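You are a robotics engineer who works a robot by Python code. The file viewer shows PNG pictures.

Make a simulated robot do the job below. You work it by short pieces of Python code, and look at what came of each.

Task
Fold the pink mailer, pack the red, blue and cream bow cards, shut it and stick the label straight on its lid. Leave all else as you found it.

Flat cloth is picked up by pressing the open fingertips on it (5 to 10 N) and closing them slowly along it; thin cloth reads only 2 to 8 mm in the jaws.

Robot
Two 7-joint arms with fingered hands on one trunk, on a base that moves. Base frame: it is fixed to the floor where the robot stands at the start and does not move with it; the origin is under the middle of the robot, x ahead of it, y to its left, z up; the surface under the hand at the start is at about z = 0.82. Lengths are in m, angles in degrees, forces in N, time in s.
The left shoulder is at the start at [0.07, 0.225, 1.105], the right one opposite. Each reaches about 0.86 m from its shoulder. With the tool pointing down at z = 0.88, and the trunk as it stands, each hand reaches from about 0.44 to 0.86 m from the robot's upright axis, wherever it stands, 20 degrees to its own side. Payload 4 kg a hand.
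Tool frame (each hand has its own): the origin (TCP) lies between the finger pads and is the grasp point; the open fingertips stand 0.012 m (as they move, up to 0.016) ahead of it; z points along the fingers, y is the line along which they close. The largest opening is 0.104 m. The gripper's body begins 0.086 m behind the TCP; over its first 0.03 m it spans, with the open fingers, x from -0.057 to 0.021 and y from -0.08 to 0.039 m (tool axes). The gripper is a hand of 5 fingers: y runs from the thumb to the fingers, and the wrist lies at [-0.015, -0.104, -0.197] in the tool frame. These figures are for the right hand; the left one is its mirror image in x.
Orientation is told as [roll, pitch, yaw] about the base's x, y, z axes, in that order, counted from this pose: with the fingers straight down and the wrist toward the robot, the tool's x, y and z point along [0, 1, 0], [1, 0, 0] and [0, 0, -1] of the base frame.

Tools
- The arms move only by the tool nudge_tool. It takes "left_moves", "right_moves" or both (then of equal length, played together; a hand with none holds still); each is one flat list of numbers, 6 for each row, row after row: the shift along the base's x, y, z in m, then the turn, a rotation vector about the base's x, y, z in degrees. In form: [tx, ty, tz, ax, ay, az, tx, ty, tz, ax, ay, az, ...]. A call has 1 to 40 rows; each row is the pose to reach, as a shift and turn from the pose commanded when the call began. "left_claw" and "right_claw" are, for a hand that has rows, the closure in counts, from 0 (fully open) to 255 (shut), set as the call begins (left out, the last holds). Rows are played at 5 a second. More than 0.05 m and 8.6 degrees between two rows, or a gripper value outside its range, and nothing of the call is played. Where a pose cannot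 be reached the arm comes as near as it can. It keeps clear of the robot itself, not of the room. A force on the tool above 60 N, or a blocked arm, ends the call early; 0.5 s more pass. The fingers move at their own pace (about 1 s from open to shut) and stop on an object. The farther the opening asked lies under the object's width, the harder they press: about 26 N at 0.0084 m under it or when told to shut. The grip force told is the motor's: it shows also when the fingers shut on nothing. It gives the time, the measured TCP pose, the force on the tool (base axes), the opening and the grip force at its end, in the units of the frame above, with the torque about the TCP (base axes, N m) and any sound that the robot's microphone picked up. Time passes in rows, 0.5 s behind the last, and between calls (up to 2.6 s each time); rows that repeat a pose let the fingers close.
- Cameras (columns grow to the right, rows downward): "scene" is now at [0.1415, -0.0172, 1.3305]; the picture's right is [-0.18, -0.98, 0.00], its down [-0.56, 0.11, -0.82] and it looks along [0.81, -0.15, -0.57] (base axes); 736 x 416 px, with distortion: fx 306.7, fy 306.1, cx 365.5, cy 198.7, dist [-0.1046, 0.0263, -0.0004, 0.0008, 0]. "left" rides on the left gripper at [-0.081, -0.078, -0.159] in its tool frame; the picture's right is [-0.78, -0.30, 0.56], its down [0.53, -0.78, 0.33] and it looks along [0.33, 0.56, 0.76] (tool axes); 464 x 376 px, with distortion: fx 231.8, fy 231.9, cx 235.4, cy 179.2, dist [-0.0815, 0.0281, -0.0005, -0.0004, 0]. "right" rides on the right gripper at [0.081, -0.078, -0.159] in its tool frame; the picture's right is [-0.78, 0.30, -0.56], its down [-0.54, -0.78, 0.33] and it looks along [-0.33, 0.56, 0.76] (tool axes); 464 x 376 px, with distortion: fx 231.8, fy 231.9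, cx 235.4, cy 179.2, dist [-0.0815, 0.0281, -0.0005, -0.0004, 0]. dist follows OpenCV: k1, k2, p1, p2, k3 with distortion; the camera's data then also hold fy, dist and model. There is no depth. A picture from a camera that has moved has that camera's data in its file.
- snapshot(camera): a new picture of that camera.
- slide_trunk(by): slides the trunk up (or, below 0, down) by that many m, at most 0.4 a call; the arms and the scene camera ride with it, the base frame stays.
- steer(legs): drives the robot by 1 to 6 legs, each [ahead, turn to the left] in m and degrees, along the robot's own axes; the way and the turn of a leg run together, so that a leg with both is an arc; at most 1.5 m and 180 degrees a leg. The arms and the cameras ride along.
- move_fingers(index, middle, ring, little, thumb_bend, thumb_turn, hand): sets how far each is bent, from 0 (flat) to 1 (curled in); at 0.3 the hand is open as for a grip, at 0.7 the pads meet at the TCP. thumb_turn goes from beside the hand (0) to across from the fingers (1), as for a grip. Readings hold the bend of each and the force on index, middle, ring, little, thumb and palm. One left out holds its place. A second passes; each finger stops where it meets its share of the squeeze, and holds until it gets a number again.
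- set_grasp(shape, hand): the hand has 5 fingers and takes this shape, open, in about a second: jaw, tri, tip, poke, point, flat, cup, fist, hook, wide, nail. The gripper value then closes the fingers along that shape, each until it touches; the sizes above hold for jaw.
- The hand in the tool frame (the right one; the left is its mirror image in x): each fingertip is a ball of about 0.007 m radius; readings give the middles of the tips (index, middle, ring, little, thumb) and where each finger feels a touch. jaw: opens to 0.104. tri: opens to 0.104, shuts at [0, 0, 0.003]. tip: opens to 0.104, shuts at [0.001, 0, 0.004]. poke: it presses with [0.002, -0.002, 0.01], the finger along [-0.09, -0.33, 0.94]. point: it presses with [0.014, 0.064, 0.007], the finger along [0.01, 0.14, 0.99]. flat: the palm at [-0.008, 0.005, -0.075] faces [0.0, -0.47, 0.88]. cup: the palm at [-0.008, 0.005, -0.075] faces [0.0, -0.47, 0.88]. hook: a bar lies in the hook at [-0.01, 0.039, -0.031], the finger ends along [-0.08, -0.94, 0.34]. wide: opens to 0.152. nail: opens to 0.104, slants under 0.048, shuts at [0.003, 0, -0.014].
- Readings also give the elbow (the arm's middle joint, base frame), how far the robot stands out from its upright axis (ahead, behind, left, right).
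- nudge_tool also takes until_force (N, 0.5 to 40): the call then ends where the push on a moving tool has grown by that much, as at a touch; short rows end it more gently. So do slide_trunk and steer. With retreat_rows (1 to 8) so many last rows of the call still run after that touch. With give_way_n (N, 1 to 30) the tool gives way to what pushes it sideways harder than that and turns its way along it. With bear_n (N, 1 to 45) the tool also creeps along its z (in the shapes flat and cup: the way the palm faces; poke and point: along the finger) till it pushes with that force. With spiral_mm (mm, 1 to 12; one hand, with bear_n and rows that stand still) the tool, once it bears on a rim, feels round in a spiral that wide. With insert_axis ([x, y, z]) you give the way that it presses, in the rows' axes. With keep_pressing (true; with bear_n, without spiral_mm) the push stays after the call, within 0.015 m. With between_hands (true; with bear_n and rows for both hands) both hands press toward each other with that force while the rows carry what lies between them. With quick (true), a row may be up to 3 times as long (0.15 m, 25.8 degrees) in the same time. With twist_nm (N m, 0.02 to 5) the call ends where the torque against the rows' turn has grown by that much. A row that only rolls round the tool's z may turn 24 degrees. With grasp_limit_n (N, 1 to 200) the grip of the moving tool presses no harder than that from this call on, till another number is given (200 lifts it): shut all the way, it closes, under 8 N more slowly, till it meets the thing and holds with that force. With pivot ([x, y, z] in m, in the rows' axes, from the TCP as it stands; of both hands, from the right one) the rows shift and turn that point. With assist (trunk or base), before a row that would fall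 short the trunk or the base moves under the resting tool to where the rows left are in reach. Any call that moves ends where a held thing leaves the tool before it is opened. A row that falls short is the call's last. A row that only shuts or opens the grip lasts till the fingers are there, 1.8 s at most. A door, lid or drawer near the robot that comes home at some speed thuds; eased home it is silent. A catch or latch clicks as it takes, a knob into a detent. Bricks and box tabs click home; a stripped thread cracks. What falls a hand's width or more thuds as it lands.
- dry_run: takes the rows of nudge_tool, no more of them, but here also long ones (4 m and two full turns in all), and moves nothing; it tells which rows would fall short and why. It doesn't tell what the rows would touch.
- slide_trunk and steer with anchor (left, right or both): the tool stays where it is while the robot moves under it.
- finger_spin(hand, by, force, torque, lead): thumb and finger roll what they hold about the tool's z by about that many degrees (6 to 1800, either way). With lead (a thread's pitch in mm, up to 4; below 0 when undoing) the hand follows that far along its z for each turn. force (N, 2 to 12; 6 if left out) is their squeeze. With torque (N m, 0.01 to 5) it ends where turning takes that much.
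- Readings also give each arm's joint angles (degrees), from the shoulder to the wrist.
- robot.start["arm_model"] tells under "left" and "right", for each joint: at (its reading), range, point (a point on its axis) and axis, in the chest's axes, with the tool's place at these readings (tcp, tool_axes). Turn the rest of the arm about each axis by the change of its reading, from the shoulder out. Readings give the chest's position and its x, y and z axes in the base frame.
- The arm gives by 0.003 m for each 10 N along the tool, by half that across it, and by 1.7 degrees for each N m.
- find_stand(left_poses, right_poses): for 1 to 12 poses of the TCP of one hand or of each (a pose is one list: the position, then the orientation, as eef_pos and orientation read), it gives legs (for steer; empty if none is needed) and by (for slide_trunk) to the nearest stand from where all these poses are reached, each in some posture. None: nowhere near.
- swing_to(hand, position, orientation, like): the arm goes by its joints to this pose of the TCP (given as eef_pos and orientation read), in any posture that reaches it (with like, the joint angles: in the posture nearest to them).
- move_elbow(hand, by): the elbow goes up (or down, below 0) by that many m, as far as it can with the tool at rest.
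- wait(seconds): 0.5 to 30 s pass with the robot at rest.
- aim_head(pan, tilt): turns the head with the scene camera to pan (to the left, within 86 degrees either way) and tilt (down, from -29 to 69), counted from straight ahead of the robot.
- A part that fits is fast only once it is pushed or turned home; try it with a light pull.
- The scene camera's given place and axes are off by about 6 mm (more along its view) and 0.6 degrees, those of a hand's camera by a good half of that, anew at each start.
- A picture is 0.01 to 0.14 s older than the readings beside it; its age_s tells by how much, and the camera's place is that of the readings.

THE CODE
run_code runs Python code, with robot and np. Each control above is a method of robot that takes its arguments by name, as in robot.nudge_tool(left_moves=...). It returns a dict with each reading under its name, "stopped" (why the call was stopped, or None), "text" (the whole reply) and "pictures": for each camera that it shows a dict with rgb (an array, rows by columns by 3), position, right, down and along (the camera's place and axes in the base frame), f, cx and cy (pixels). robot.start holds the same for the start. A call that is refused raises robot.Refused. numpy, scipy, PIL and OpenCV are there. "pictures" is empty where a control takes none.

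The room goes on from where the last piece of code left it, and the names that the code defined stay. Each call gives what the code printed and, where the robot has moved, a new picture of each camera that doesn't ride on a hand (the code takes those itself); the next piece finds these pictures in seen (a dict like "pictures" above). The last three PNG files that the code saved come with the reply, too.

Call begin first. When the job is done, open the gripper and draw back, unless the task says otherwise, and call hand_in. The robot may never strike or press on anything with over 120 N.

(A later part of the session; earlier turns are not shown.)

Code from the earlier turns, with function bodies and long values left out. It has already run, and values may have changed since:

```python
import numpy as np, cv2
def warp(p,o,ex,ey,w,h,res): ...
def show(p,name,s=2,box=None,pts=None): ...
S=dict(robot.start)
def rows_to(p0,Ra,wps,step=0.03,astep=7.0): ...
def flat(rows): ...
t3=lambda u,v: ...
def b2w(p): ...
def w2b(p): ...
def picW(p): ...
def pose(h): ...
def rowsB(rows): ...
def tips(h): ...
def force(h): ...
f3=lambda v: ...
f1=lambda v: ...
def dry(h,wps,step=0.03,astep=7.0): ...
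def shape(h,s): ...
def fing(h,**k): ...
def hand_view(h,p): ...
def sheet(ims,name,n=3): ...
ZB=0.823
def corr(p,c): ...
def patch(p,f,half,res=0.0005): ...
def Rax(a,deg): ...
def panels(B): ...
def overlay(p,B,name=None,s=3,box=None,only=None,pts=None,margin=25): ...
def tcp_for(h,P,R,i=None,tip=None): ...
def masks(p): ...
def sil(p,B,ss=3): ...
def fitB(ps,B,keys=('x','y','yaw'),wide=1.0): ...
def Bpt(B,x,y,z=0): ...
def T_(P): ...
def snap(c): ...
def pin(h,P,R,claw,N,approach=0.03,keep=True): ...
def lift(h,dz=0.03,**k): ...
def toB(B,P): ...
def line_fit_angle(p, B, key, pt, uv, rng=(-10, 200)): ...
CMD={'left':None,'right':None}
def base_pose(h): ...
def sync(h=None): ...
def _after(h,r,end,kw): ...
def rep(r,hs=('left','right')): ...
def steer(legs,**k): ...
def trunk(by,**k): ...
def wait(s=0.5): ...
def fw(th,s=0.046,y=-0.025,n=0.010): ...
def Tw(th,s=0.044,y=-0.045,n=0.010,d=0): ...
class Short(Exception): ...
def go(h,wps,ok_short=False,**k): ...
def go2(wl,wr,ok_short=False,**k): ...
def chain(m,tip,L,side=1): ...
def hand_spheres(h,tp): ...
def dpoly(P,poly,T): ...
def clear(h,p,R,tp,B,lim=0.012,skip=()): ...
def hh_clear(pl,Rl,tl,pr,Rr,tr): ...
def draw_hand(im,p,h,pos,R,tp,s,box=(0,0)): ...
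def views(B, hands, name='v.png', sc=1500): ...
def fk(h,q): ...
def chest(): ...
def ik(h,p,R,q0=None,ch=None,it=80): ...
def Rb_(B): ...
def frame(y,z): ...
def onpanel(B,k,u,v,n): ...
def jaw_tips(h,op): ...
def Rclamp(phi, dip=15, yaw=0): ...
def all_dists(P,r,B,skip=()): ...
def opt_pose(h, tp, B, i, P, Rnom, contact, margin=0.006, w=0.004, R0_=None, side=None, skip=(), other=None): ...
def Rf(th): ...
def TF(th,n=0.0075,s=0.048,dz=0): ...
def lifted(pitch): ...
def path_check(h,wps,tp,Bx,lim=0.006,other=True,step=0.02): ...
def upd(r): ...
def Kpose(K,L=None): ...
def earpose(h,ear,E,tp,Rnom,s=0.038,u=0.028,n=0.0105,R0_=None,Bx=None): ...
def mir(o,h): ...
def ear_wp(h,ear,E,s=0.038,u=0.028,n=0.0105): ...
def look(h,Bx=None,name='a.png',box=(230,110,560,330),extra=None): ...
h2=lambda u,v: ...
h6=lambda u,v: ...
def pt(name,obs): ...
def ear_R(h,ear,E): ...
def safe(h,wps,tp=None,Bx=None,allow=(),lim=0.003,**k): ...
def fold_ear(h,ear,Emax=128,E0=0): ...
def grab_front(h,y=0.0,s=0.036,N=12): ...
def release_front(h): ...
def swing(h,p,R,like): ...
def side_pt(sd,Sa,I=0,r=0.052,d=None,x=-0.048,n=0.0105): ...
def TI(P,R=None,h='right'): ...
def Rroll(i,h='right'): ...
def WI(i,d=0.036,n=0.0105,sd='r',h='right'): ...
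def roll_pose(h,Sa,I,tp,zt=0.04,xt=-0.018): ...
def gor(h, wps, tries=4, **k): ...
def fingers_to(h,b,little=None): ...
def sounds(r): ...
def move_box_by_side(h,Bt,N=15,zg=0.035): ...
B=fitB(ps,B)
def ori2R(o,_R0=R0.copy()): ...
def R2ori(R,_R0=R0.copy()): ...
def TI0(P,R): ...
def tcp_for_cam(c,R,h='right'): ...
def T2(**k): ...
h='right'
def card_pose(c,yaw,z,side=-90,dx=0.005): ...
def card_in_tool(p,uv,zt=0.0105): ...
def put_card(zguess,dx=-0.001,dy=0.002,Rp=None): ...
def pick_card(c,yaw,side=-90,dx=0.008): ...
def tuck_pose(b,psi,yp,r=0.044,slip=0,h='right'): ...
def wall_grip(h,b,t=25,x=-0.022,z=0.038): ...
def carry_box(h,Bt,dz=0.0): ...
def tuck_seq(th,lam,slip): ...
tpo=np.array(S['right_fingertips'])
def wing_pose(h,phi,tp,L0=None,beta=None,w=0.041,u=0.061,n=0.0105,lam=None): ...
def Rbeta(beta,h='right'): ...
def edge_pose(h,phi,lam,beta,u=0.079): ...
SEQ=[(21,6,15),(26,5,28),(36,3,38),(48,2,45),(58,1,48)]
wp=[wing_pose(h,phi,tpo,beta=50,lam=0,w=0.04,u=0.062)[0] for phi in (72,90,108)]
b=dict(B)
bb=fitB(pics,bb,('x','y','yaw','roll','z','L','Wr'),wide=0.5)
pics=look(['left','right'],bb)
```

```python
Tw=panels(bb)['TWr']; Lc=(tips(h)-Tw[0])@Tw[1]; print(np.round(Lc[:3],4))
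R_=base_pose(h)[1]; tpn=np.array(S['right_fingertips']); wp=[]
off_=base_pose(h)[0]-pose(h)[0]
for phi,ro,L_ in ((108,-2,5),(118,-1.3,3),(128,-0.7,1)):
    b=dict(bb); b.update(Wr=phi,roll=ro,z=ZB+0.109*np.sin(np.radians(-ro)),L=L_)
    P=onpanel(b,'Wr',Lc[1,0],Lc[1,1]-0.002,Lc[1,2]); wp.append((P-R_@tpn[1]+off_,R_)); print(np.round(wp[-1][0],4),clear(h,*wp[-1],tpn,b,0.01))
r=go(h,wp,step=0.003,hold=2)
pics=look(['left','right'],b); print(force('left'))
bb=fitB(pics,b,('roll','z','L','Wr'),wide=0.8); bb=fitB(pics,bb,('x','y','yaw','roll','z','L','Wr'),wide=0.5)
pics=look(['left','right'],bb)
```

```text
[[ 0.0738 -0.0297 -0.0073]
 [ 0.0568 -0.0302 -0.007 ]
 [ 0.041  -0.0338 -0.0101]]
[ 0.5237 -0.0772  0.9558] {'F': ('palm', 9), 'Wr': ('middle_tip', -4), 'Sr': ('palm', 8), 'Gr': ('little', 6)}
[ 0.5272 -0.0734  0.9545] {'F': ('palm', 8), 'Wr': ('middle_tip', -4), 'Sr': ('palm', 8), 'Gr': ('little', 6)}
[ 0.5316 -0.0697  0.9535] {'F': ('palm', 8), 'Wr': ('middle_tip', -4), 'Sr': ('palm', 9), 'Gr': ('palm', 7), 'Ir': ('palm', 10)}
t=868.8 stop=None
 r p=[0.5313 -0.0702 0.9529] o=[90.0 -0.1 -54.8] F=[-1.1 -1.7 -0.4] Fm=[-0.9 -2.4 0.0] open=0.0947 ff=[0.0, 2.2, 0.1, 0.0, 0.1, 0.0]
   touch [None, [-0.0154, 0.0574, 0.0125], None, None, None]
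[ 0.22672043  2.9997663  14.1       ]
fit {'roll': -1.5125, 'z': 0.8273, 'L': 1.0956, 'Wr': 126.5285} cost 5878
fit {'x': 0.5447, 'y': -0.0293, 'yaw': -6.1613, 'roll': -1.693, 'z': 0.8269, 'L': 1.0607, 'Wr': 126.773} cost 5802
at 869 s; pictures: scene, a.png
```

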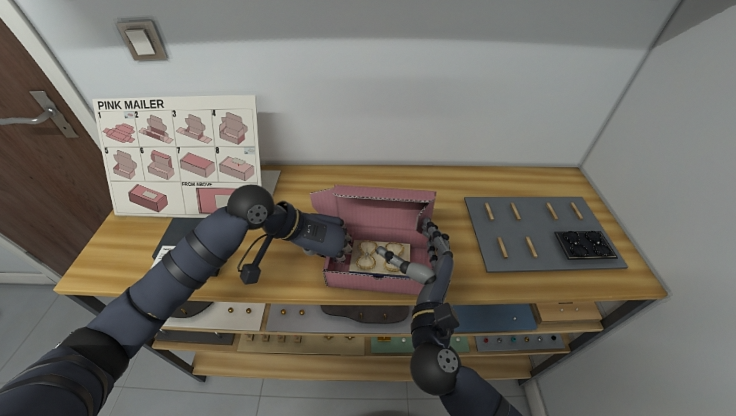

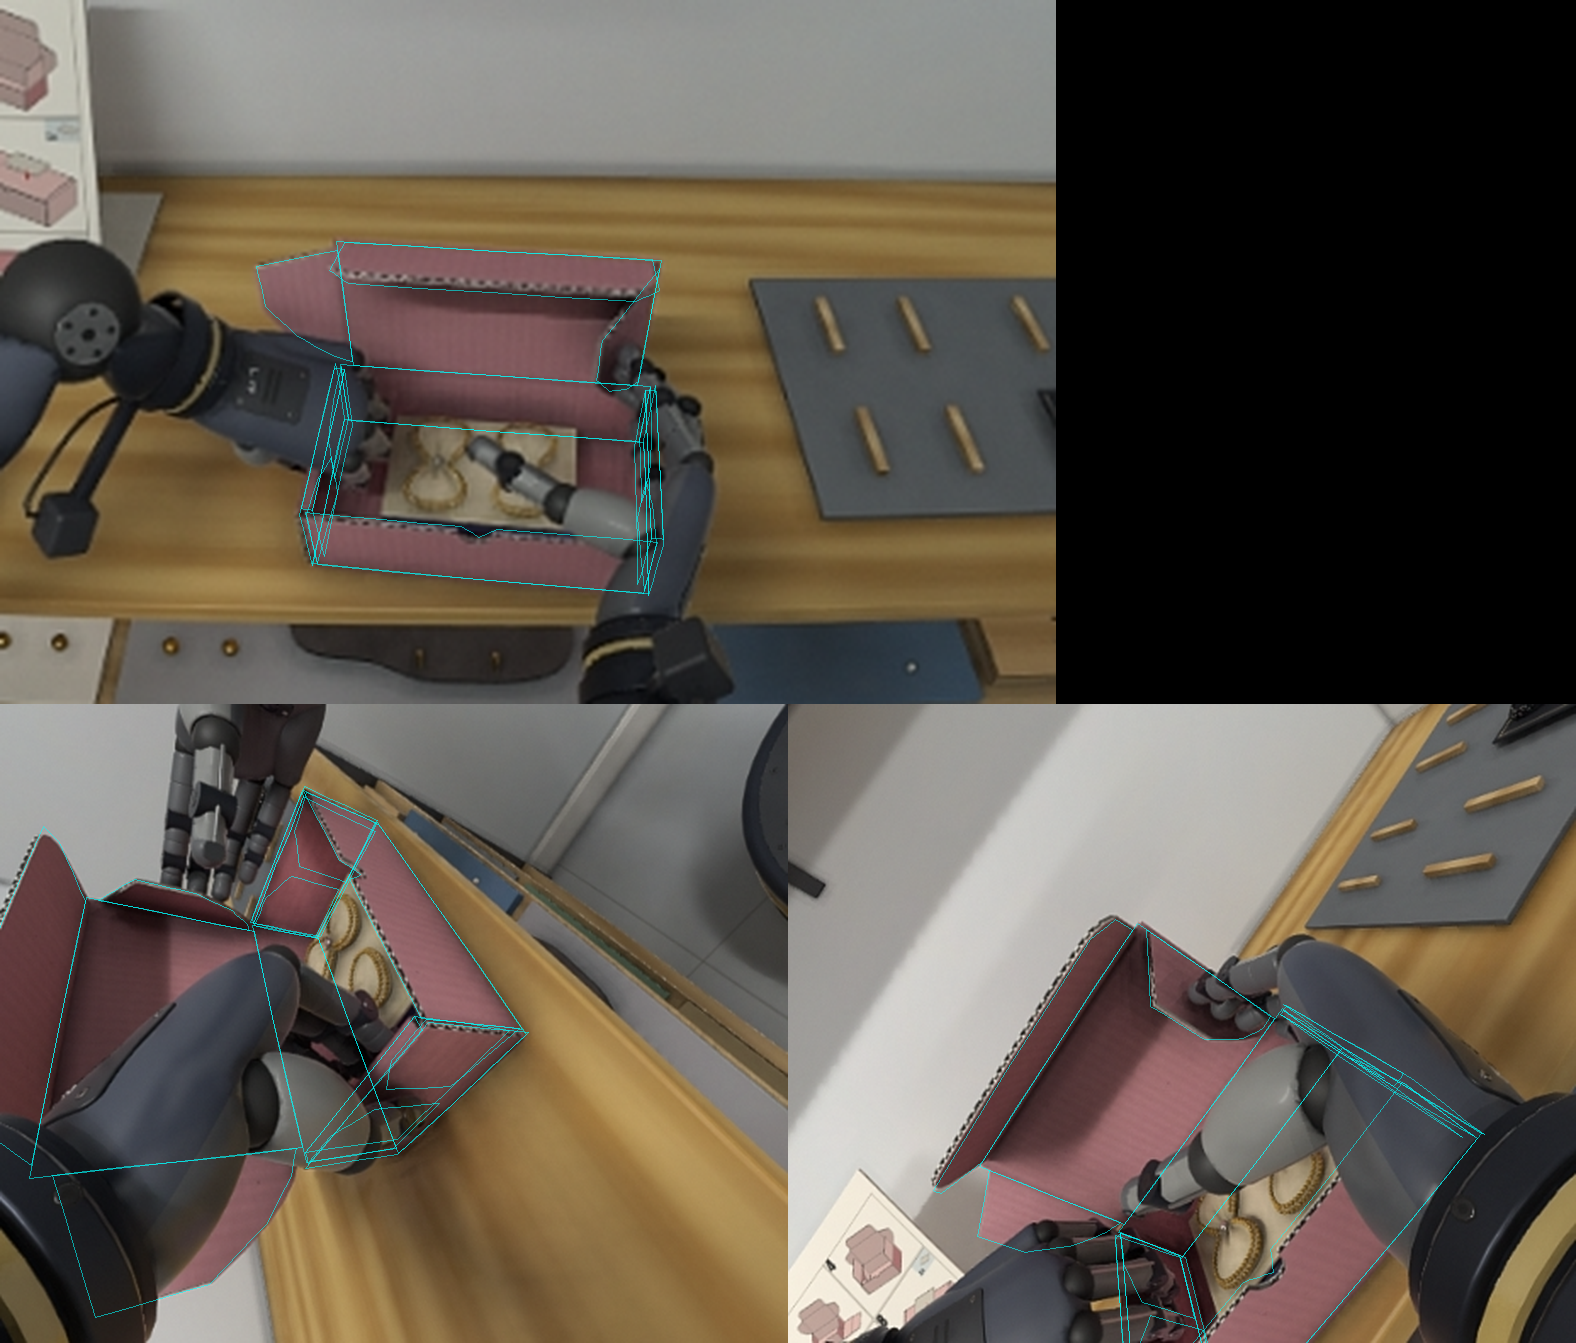

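```python
Pdeep=base_pose(h)[0].copy()
r=gor(h,[(Pdeep+Rb_(B)@[-0.008,-0.018,0.002],R_),(Pdeep+Rb_(B)@[-0.012,-0.04,0.006],R_)],step=0.004,hold=1)
b=dict(B); b.update(Wr=92,L=0,yaw=-5.5)
pics=look(['left','right'],b); print(force('left'))
bb=fitB(pics,b,('x','y','yaw','L','Wr'),wide=0.8); bb=fitB(pics,bb,('x','y','yaw','L','Wr','T'),wide=0.5)
pics=look(['left','right'],bb)
```

```text
t=870.5 stop=None
 r p=[0.5227 -0.0875 0.9554] o=[90.1 -0.1 -54.5] F=[0.4 -0.4 0.0] open=0.0946 ff=[0.0, 0.4, 0.0, 0.0, 0.0, 0.0]
   touch [None, [-0.0106, 0.0512, 0.009], None, None, None]
t=872.2 stop=None
 r p=[0.5175 -0.1080 0.9595] o=[90.1 -0.1 -54.5] F=[0.6 0.4 -0.6] open=0.0947 ff=[0.0, 0.0, 0.0, 0.0, 0.0, 0.0]
[-0.78690241 -0.6639161  13.8       ]
fit {'x': 0.5457, 'y': -0.0293, 'yaw': -5.8189, 'L': 0.0248, 'Wr': 85.6335} cost 6077
fit {'x': 0.5459, 'y': -0.0289, 'yaw': -5.9627, 'L': 1.3236, 'Wr': 86.7346, 'T': 66.5567} cost 6012
at 872 s; pictures: scene, a.png
```

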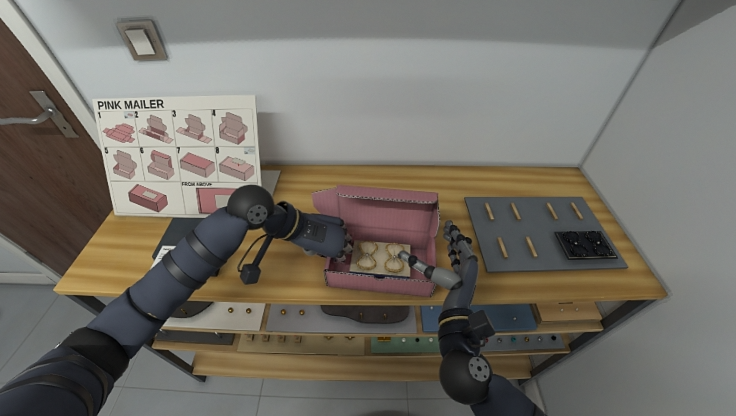

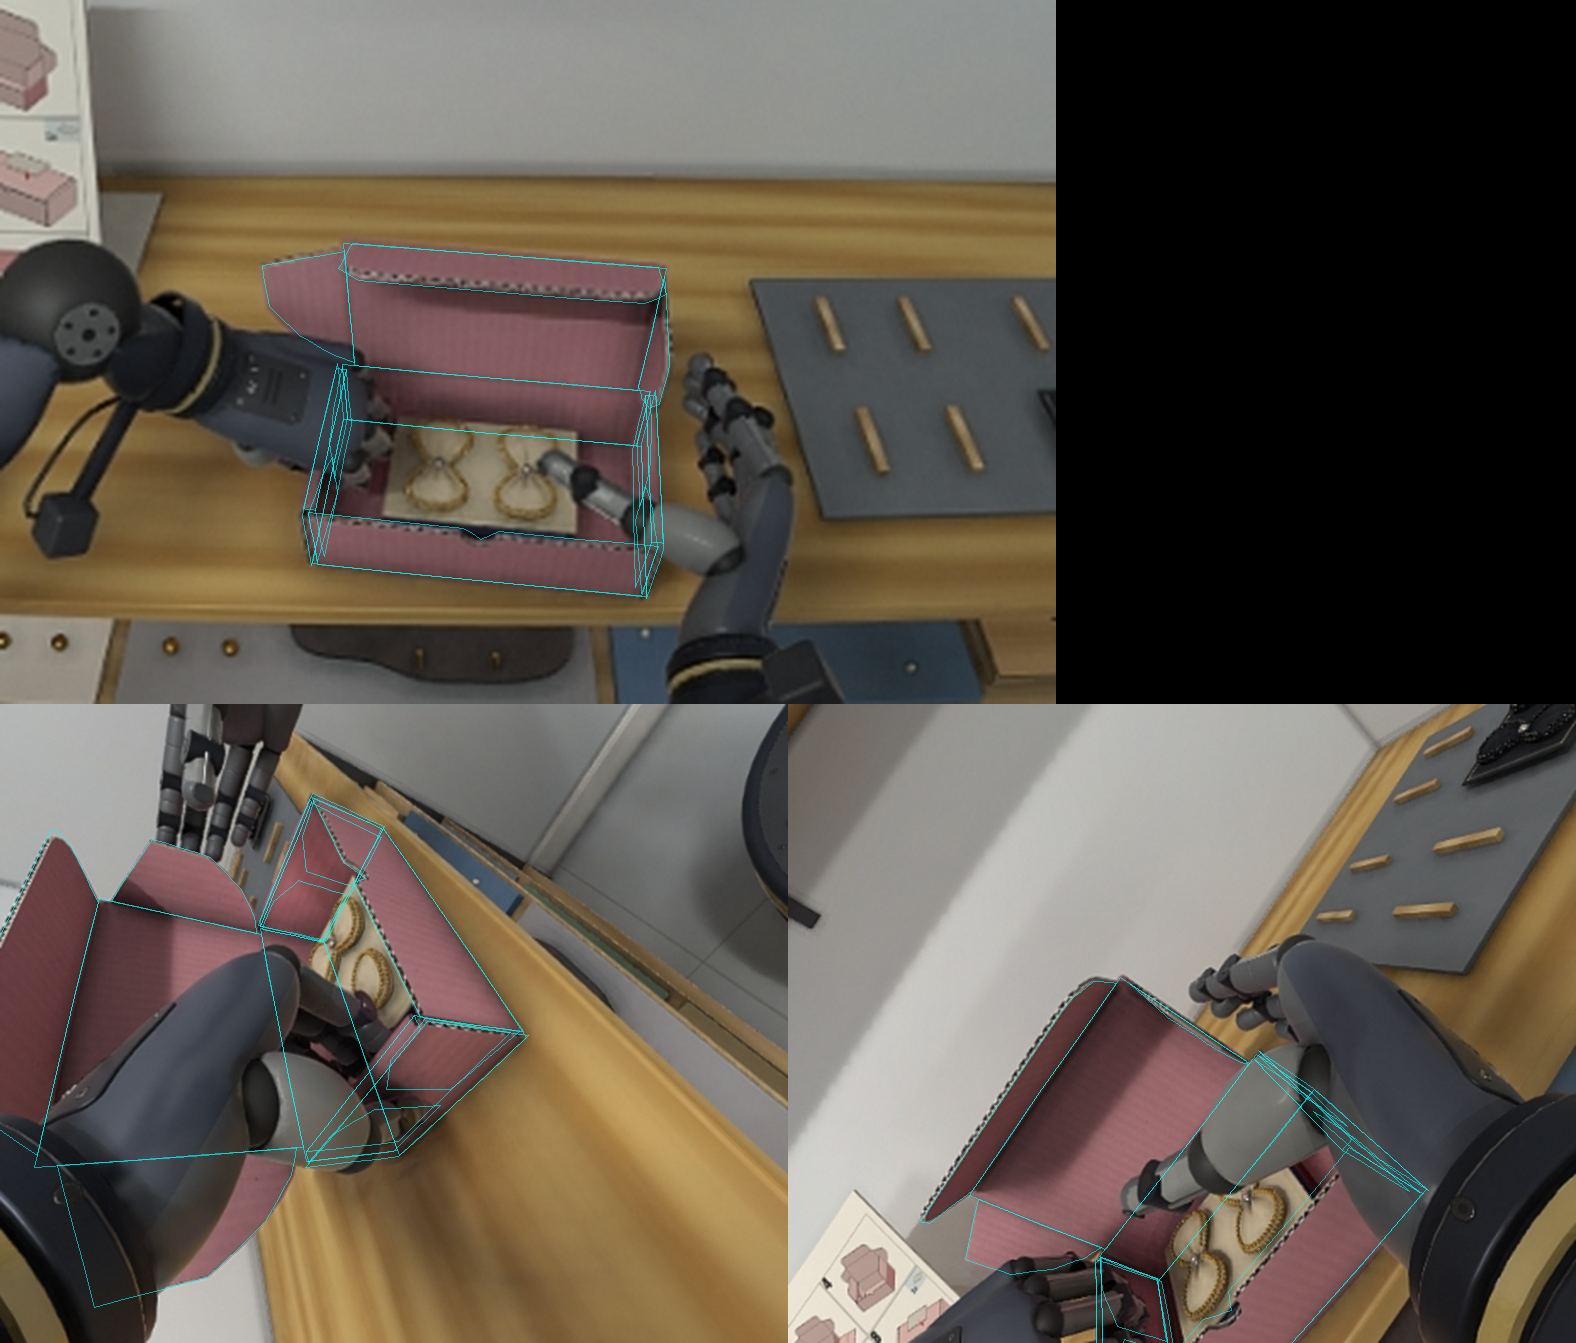

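```python
B.update({k:bb[k] for k in('x','y','yaw')}); B.update(L=1,T=67,Wr=86)
wp=[]
for phi,ro,L_,w_ in ((86,0,1,0.036),(105,-0.5,1,0.036),(122,-1,0,0.036),(137,-1.3,-2,0.037)):
    b=dict(B); b.update(Wr=phi,roll=ro,z=ZB+0.109*np.sin(np.radians(-ro)),L=L_)
    P=onpanel(b,'Wr',0.060,-w_,-0.0068); wp.append((P-R_@tpn[1],R_)); print(np.round(wp[-1][0],4),clear(h,*wp[-1],tpn,b,0.008))
r=go(h,wp,step=0.004,hold=3)
pics=look(['left','right'],b); print(force('left'))
bb=fitB(pics,b,('roll','z','L','Wr'),wide=0.8); bb=fitB(pics,bb,('x','y','yaw','roll','z','L','Wr'),wide=0.5)
pics=look(['left','right'],bb)
```

```text
[ 0.5263 -0.0955  0.9561] {'Wr': ('index_tip', -4)}
[ 0.5266 -0.0823  0.9579] {'Wr': ('index_tip', -4)}
[ 0.5312 -0.0711  0.96  ] {'Wr': ('middle_tip', -4)}
[ 0.5383 -0.062   0.9617] {'Wr': ('middle_tip', -4)}
t=876.0 stop=None
 r p=[0.5376 -0.0633 0.9604] o=[90.0 -0.1 -54.9] F=[-1.2 -3.0 0.3] Fm=[-1.2 -2.6 0.4] open=0.0932 ff=[0.0, 2.3, 0.1, 0.1, 0.0, 0.0]
   touch [None, [-0.0149, 0.0567, 0.0127], None, None, None]
[ 1.08502678  1.74146975 14.1       ]
fit {'roll': -2.2814, 'z': 0.8273, 'L': -0.9689, 'Wr': 135.4046} cost 6066
fit {'x': 0.5482, 'y': -0.0304, 'yaw': -4.8929, 'roll': -2.1935, 'z': 0.8264, 'L': -0.3256, 'Wr': 135.842} cost 5753
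at 876 s; pictures: scene, a.png
```

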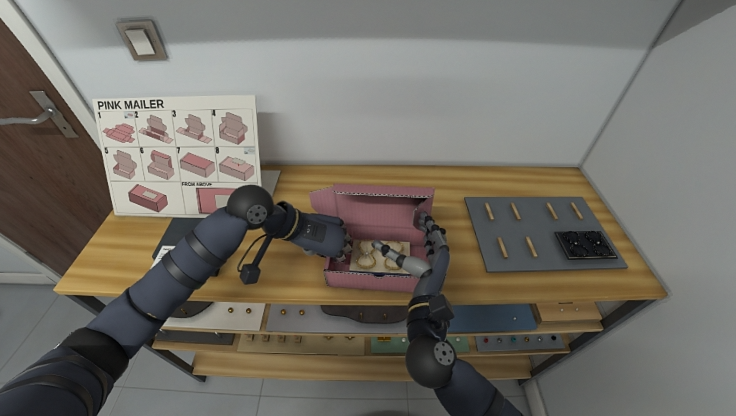

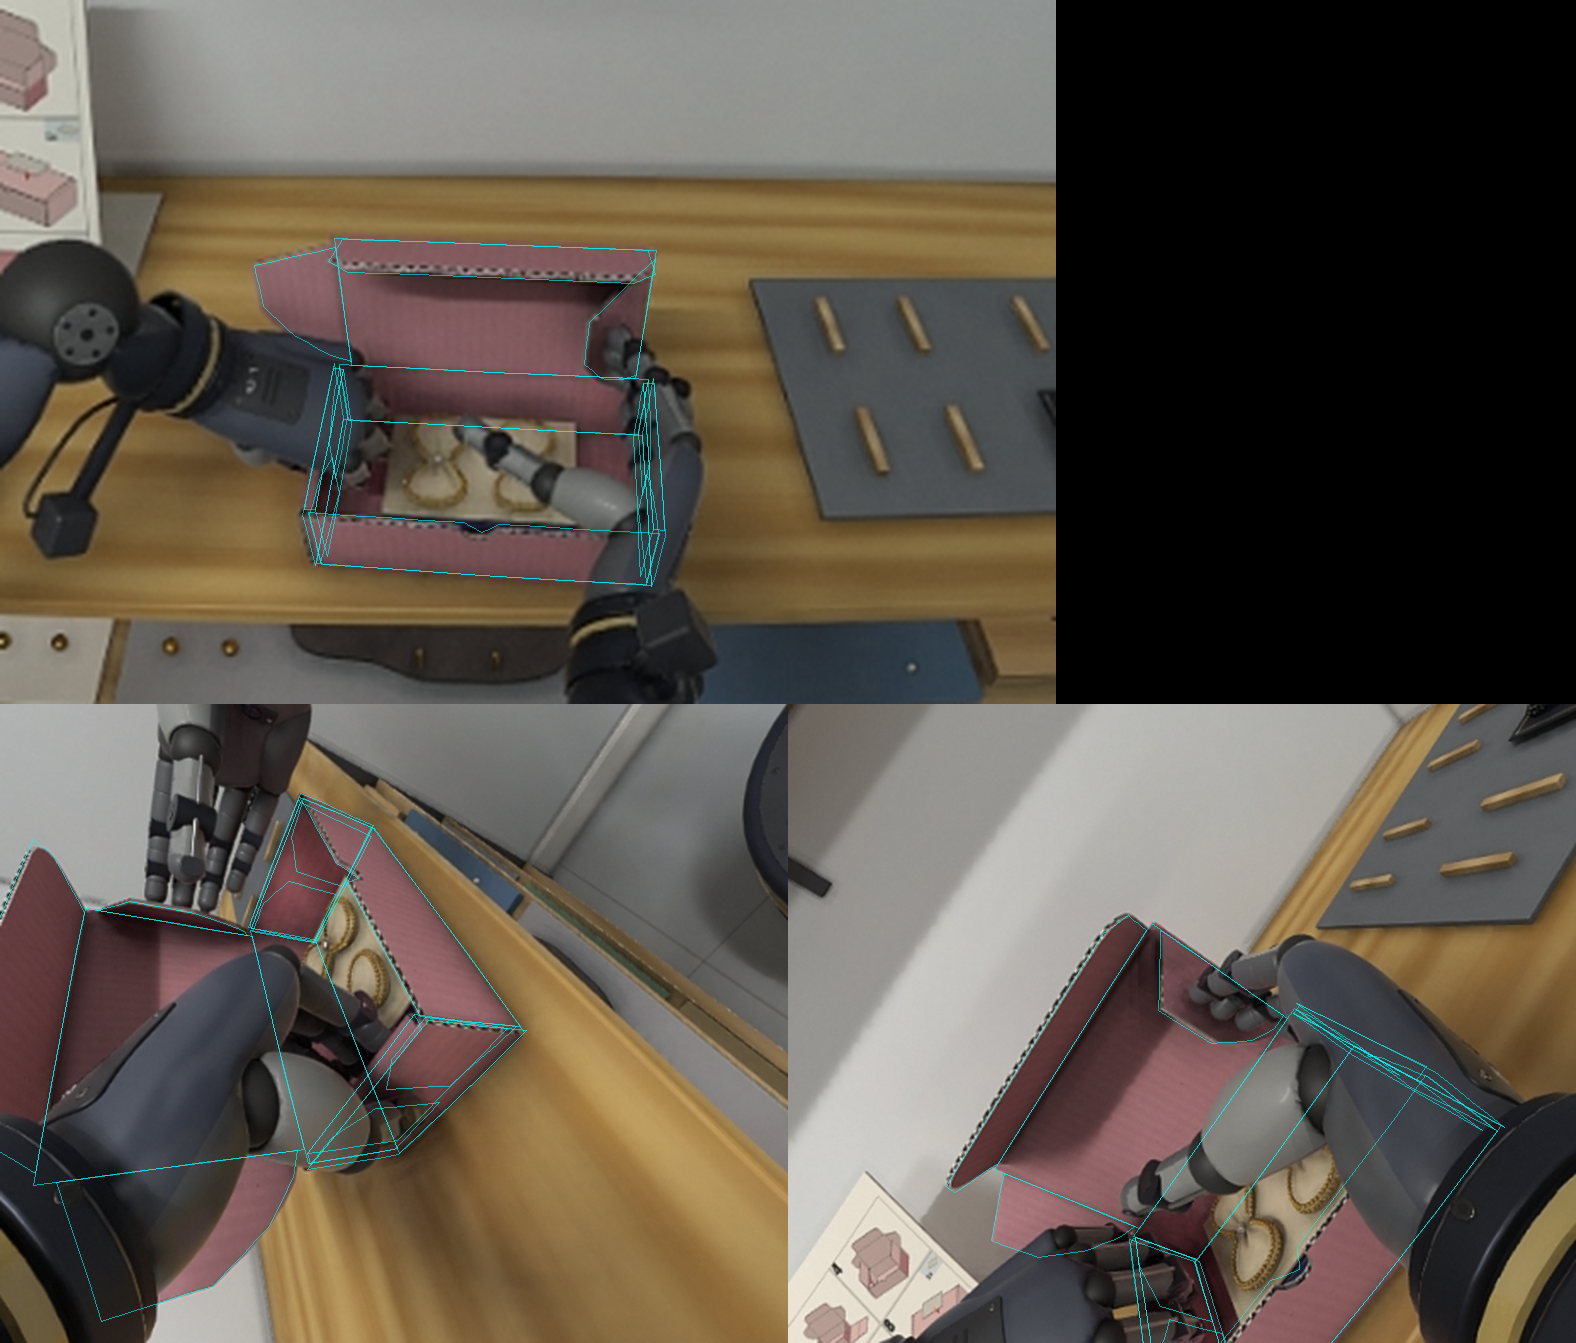

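```python
r=gor(h,wp[::-1][1:]+[(wp[0][0]+Rb_(B)@[-0.005,-0.015,0.002],R_)],step=0.005,quiet=True)
b=dict(B); b.update(Wr=94,L=0)
pics=look(['left','right'],b); print(force('left'))
bb=fitB(pics,b,('x','y','yaw','L','Wr'),wide=0.8); bb=fitB(pics,bb,('x','y','yaw','L','Wr','T'),wide=0.5)
pics=look(['left','right'],bb)
```

```text
[ 0.57512825  1.74333803 14.6       ]
fit {'x': 0.5487, 'y': -0.0295, 'yaw': -4.5692, 'L': 0.3796, 'Wr': 94.3641} cost 5899
fit {'x': 0.5487, 'y': -0.0295, 'yaw': -4.5652, 'L': 0.3934, 'Wr': 95.0028, 'T': 67.0125} cost 5898
at 880 s; pictures: scene, a.png
```

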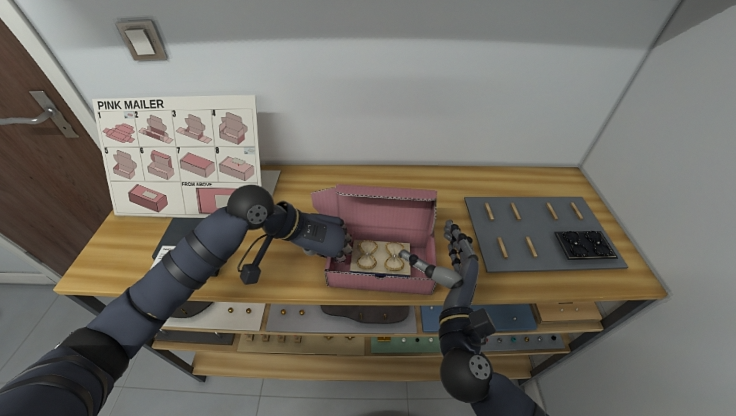

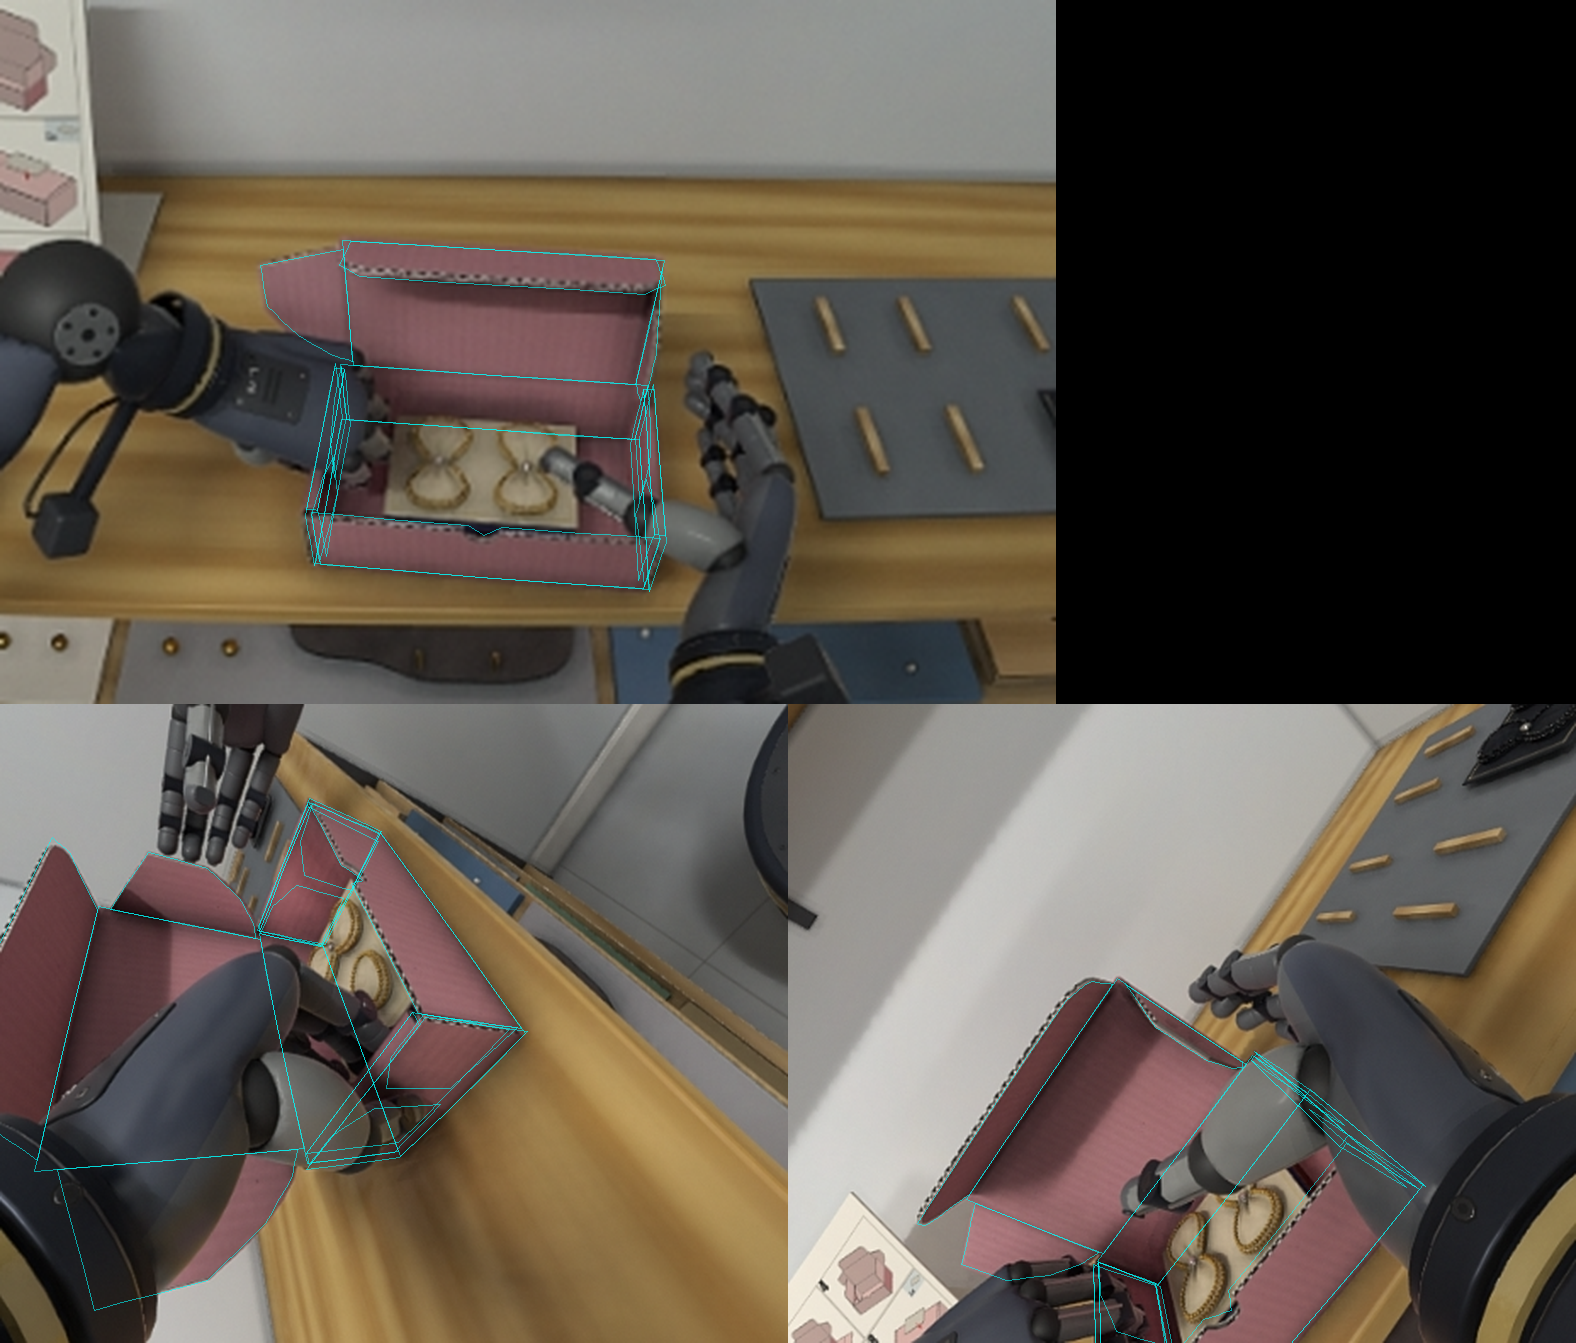

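```python
B.update({k:bb[k] for k in('x','y','yaw','L','Wr','T')})
def wall_grip(h,b,t=25,x=-0.022,z=0.038,yo=0.0):
    sg=1 if h=='left' else -1
    R=Rb_(b)@Rax([0,0,1],-sg*yo)@Rax([0,1,0],-t)@mir([0,0,90],h); return Bpt(b,x,sg*0.1035,z),R
for t in (30,40,50):
  for x in (-0.012,-0.02,-0.028):
    for z in (0.04,0.048):
        PR,RR_=wall_grip('right',B,t,x,z); cl=clear('right',PR,RR_,jaw_tips('right',0.009),B,0.015,skip=('Sr','Ir','Gr','EFr','EKr'))
        print(t,x,z,cl,np.round(toB(B,PR+jaw_tips('right',0.009)@RR_.T)[:3,2],3))
```

```text
30 -0.012 0.04 {'F': ('index', 10), 'Wr': ('little', 4)} [0.034 0.042 0.053]
30 -0.012 0.048 {'F': ('index', 15), 'Wr': ('little', 1)} [0.042 0.05  0.062]
30 -0.02 0.04 {'F': ('index', 4), 'Wr': ('little', 10)} [0.034 0.042 0.053]
30 -0.02 0.048 {'F': ('index', 8), 'Wr': ('little', 6)} [0.042 0.05  0.062]
30 -0.028 0.04 {'F': ('index', -3)} [0.034 0.042 0.053]
30 -0.028 0.048 {'F': ('index', 2), 'Wr': ('little', 13)} [0.042 0.05  0.062]
40 -0.012 0.04 {'F': ('index', 3), 'Wr': ('little_tip', 10)} [0.033 0.044 0.057]
40 -0.012 0.048 {'F': ('index', 8), 'Wr': ('little_tip', 6)} [0.041 0.052 0.065]
40 -0.02 0.04 {'F': ('index', -3)} [0.033 0.044 0.057]
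40 -0.02 0.048 {'F': ('index', 2), 'Wr': ('little_tip', 13)} [0.041 0.052 0.065]
40 -0.028 0.04 {'F': ('index', -9)} [0.033 0.044 0.057]
40 -0.028 0.048 {'F': ('index', -3)} [0.041 0.052 0.065]
50 -0.012 0.04 {'F': ('index', -5), 'Wr': ('little_tip', 14)} [0.033 0.046 0.061]
50 -0.012 0.048 {'F': ('index', 0), 'Wr': ('little_tip', 10)} [0.041 0.054 0.069]
50 -0.02 0.04 {'F': ('index', -10)} [0.033 0.046 0.061]
50 -0.02 0.048 {'F': ('index', -4)} [0.041 0.054 0.069]
50 -0.028 0.04 {'F': ('index', -10)} [0.033 0.046 0.061]
50 -0.028 0.048 {'F': ('index', -8)} [0.041 0.054 0.069]
at 880 s; pictures: none, as the robot has not moved
```

```python
PR,RR_=wall_grip('right',B,30,-0.018,0.038,yo=4)
tr_=jaw_tips('right',0.027)
wp=[(np.array([0.53,-0.22,0.97]),Rbeta(25)),(np.array([0.54,-0.26,0.98]),Rbeta(-10))]
r=safe(h,wp,quiet=True); print(S['right_joint angles'])
A_=PR-RR_[:,2]*0.05+[0,0,0.012]
wp=[(A_+[0,-0.08,0.04],RR_),(A_,RR_),(PR,RR_)]
print(path_check(h,wp,tr_,B,0.008)); print(dry(h,wp))
r=safe(h,wp[:2],tp=tr_,claw=188,quiet=True,hold=1); print(S['right_joint angles'])
r=go(h,wp[2:],step=0.008,hold=1)
pics=look(['left','right'],B)
```

```text
[-0.2, 39.6, 7.6, 92.5, 126.3, -62.1, 7.3]
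{'Sr': ('thumb_tip', 4, 31), 'Ir': ('index_tip', 7, 29), 'F': ('index', 2, 31)}
every row is in reach
[16.0, 42.0, -23.8, 131.0, 56.6, -71.4, -49.5]
t=889.7 stop=None
 r p=[0.5240 -0.1329 0.8608] o=[-30.3 -0.1 89.3] F=[-0.2 -0.0 -0.3] open=0.0275 ff=[0.0, 0.0, 0.0, 0.0, 0.0, 0.1]
at 890 s; pictures: scene, a.png
```

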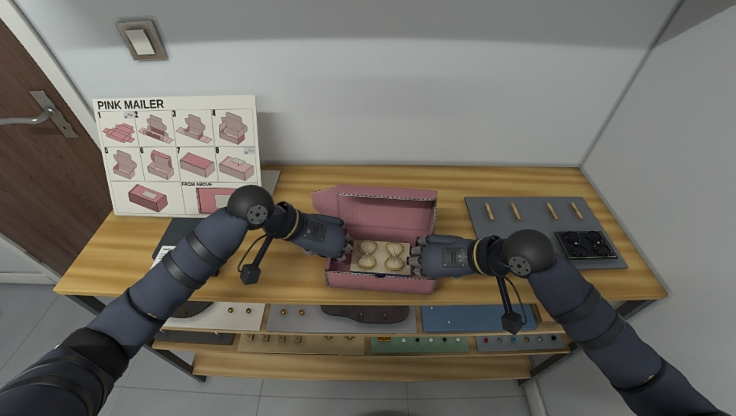

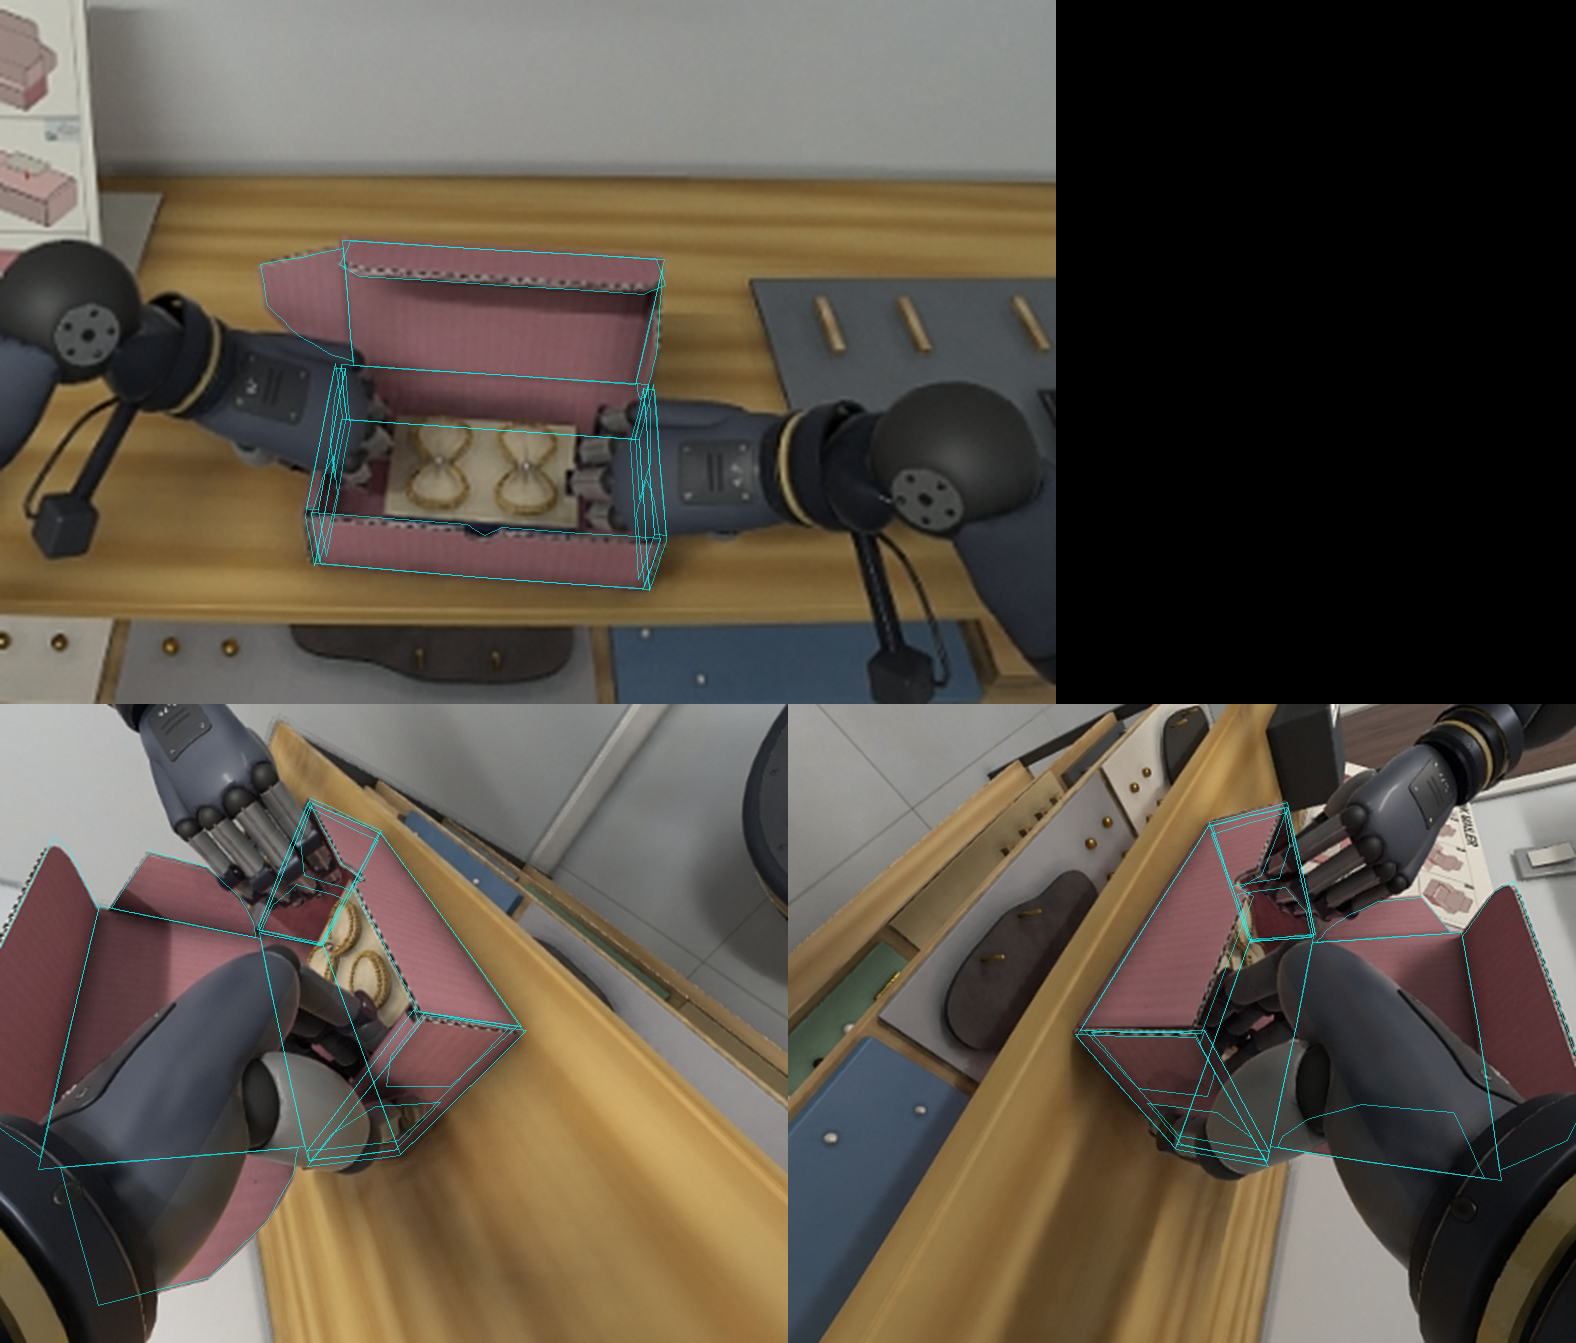

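```python
r=go(h,[(PR,RR_)],claw=255,hold=6,grasp_limit_n=22)
sync('left')
p_,Rl_=pose('left'); print(p_)
# unload the left press (commanded pose is about 8 mm under the measured one)
CMD['left']=(p_-[0,0,0.0075],Rl_)
r=go('left',[(p_+[0,0,0.001],Rl_)],step=0.003,hold=1)
p_,Rl_=base_pose('left')
r=go('left',[(p_,Rl_)],claw=185,hold=4,grasp_limit_n=200); sync('left')
p_,Rl_=pose('left')
r=gor('left',[(p_-Rl_[:,2]*0.05+[0,0,0.01],Rl_)],step=0.012,quiet=True)
r=go(h,[(PR-[0,0,0.009],RR_)],step=0.002,hold=3)
pics=look(['left','right'],B)
bb=fitB(pics,B,('x','y','yaw','L'),wide=0.8)
```

```text
t=892.3 stop=None
 r p=[0.5244 -0.1330 0.8611] o=[-30.5 0.1 89.6] F=[0.2 -0.6 -0.4] Fm=[-0.8 0.2 0.2] open=0.0009 ff=[12.4, 4.9, 4.6, 0.0, 22.0, 0.0]
   touch [[0.0042, 0.003, 0.0043], [-0.011, 0.0021, 0.0043], [-0.0267, 0.0024, 0.0012], None, [-0.0009, -0.0072, 0.0028]]
[0.54957572 0.07378573 0.8618    ]
t=893.2 stop=None
 l p=[0.5492 0.0751 0.8617] o=[20.0 0.0 -99.6] F=[0.9 -2.5 0.7] open=0.0051 ff=[10.1, 6.8, 2.4, 0.0, 17.9, 0.0]
   touch [[-0.0073, 0.0045, 0.0033], [0.0099, 0.0032, 0.0032], [0.0267, 0.0023, 0.0002], None, [0.0001, -0.0053, 0.0031]]
t=895.2 stop=None
 l p=[0.5492 0.0757 0.8614] o=[20.0 0.0 -99.5] F=[0.9 0.3 1.0] Fm=[-0.1 -0.5 0.2] open=0.0285 ff=[0.0, 0.1, 0.0, 0.0, 0.0, 0.1]
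t=898.3 stop=None
 r p=[0.5261 -0.1314 0.8575] o=[-31.0 0.1 89.3] F=[-0.5 -1.7 15.3] Fm=[-0.4 -1.1 14.6] open=0.0009 ff=[13.3, 4.8, 5.4, 0.0, 25.0, 0.0]
   touch [[0.0034, 0.0037, 0.0043], [-0.0114, 0.0023, 0.0041], [-0.0273, 0.0015, -0.0002], None, [-0.0016, -0.0075, 0.0025]]
fit {'x': 0.5555, 'y': -0.0306, 'yaw': -6.6824, 'L': 1.0801} cost 4799
at 898 s; pictures: scene, a.png
```

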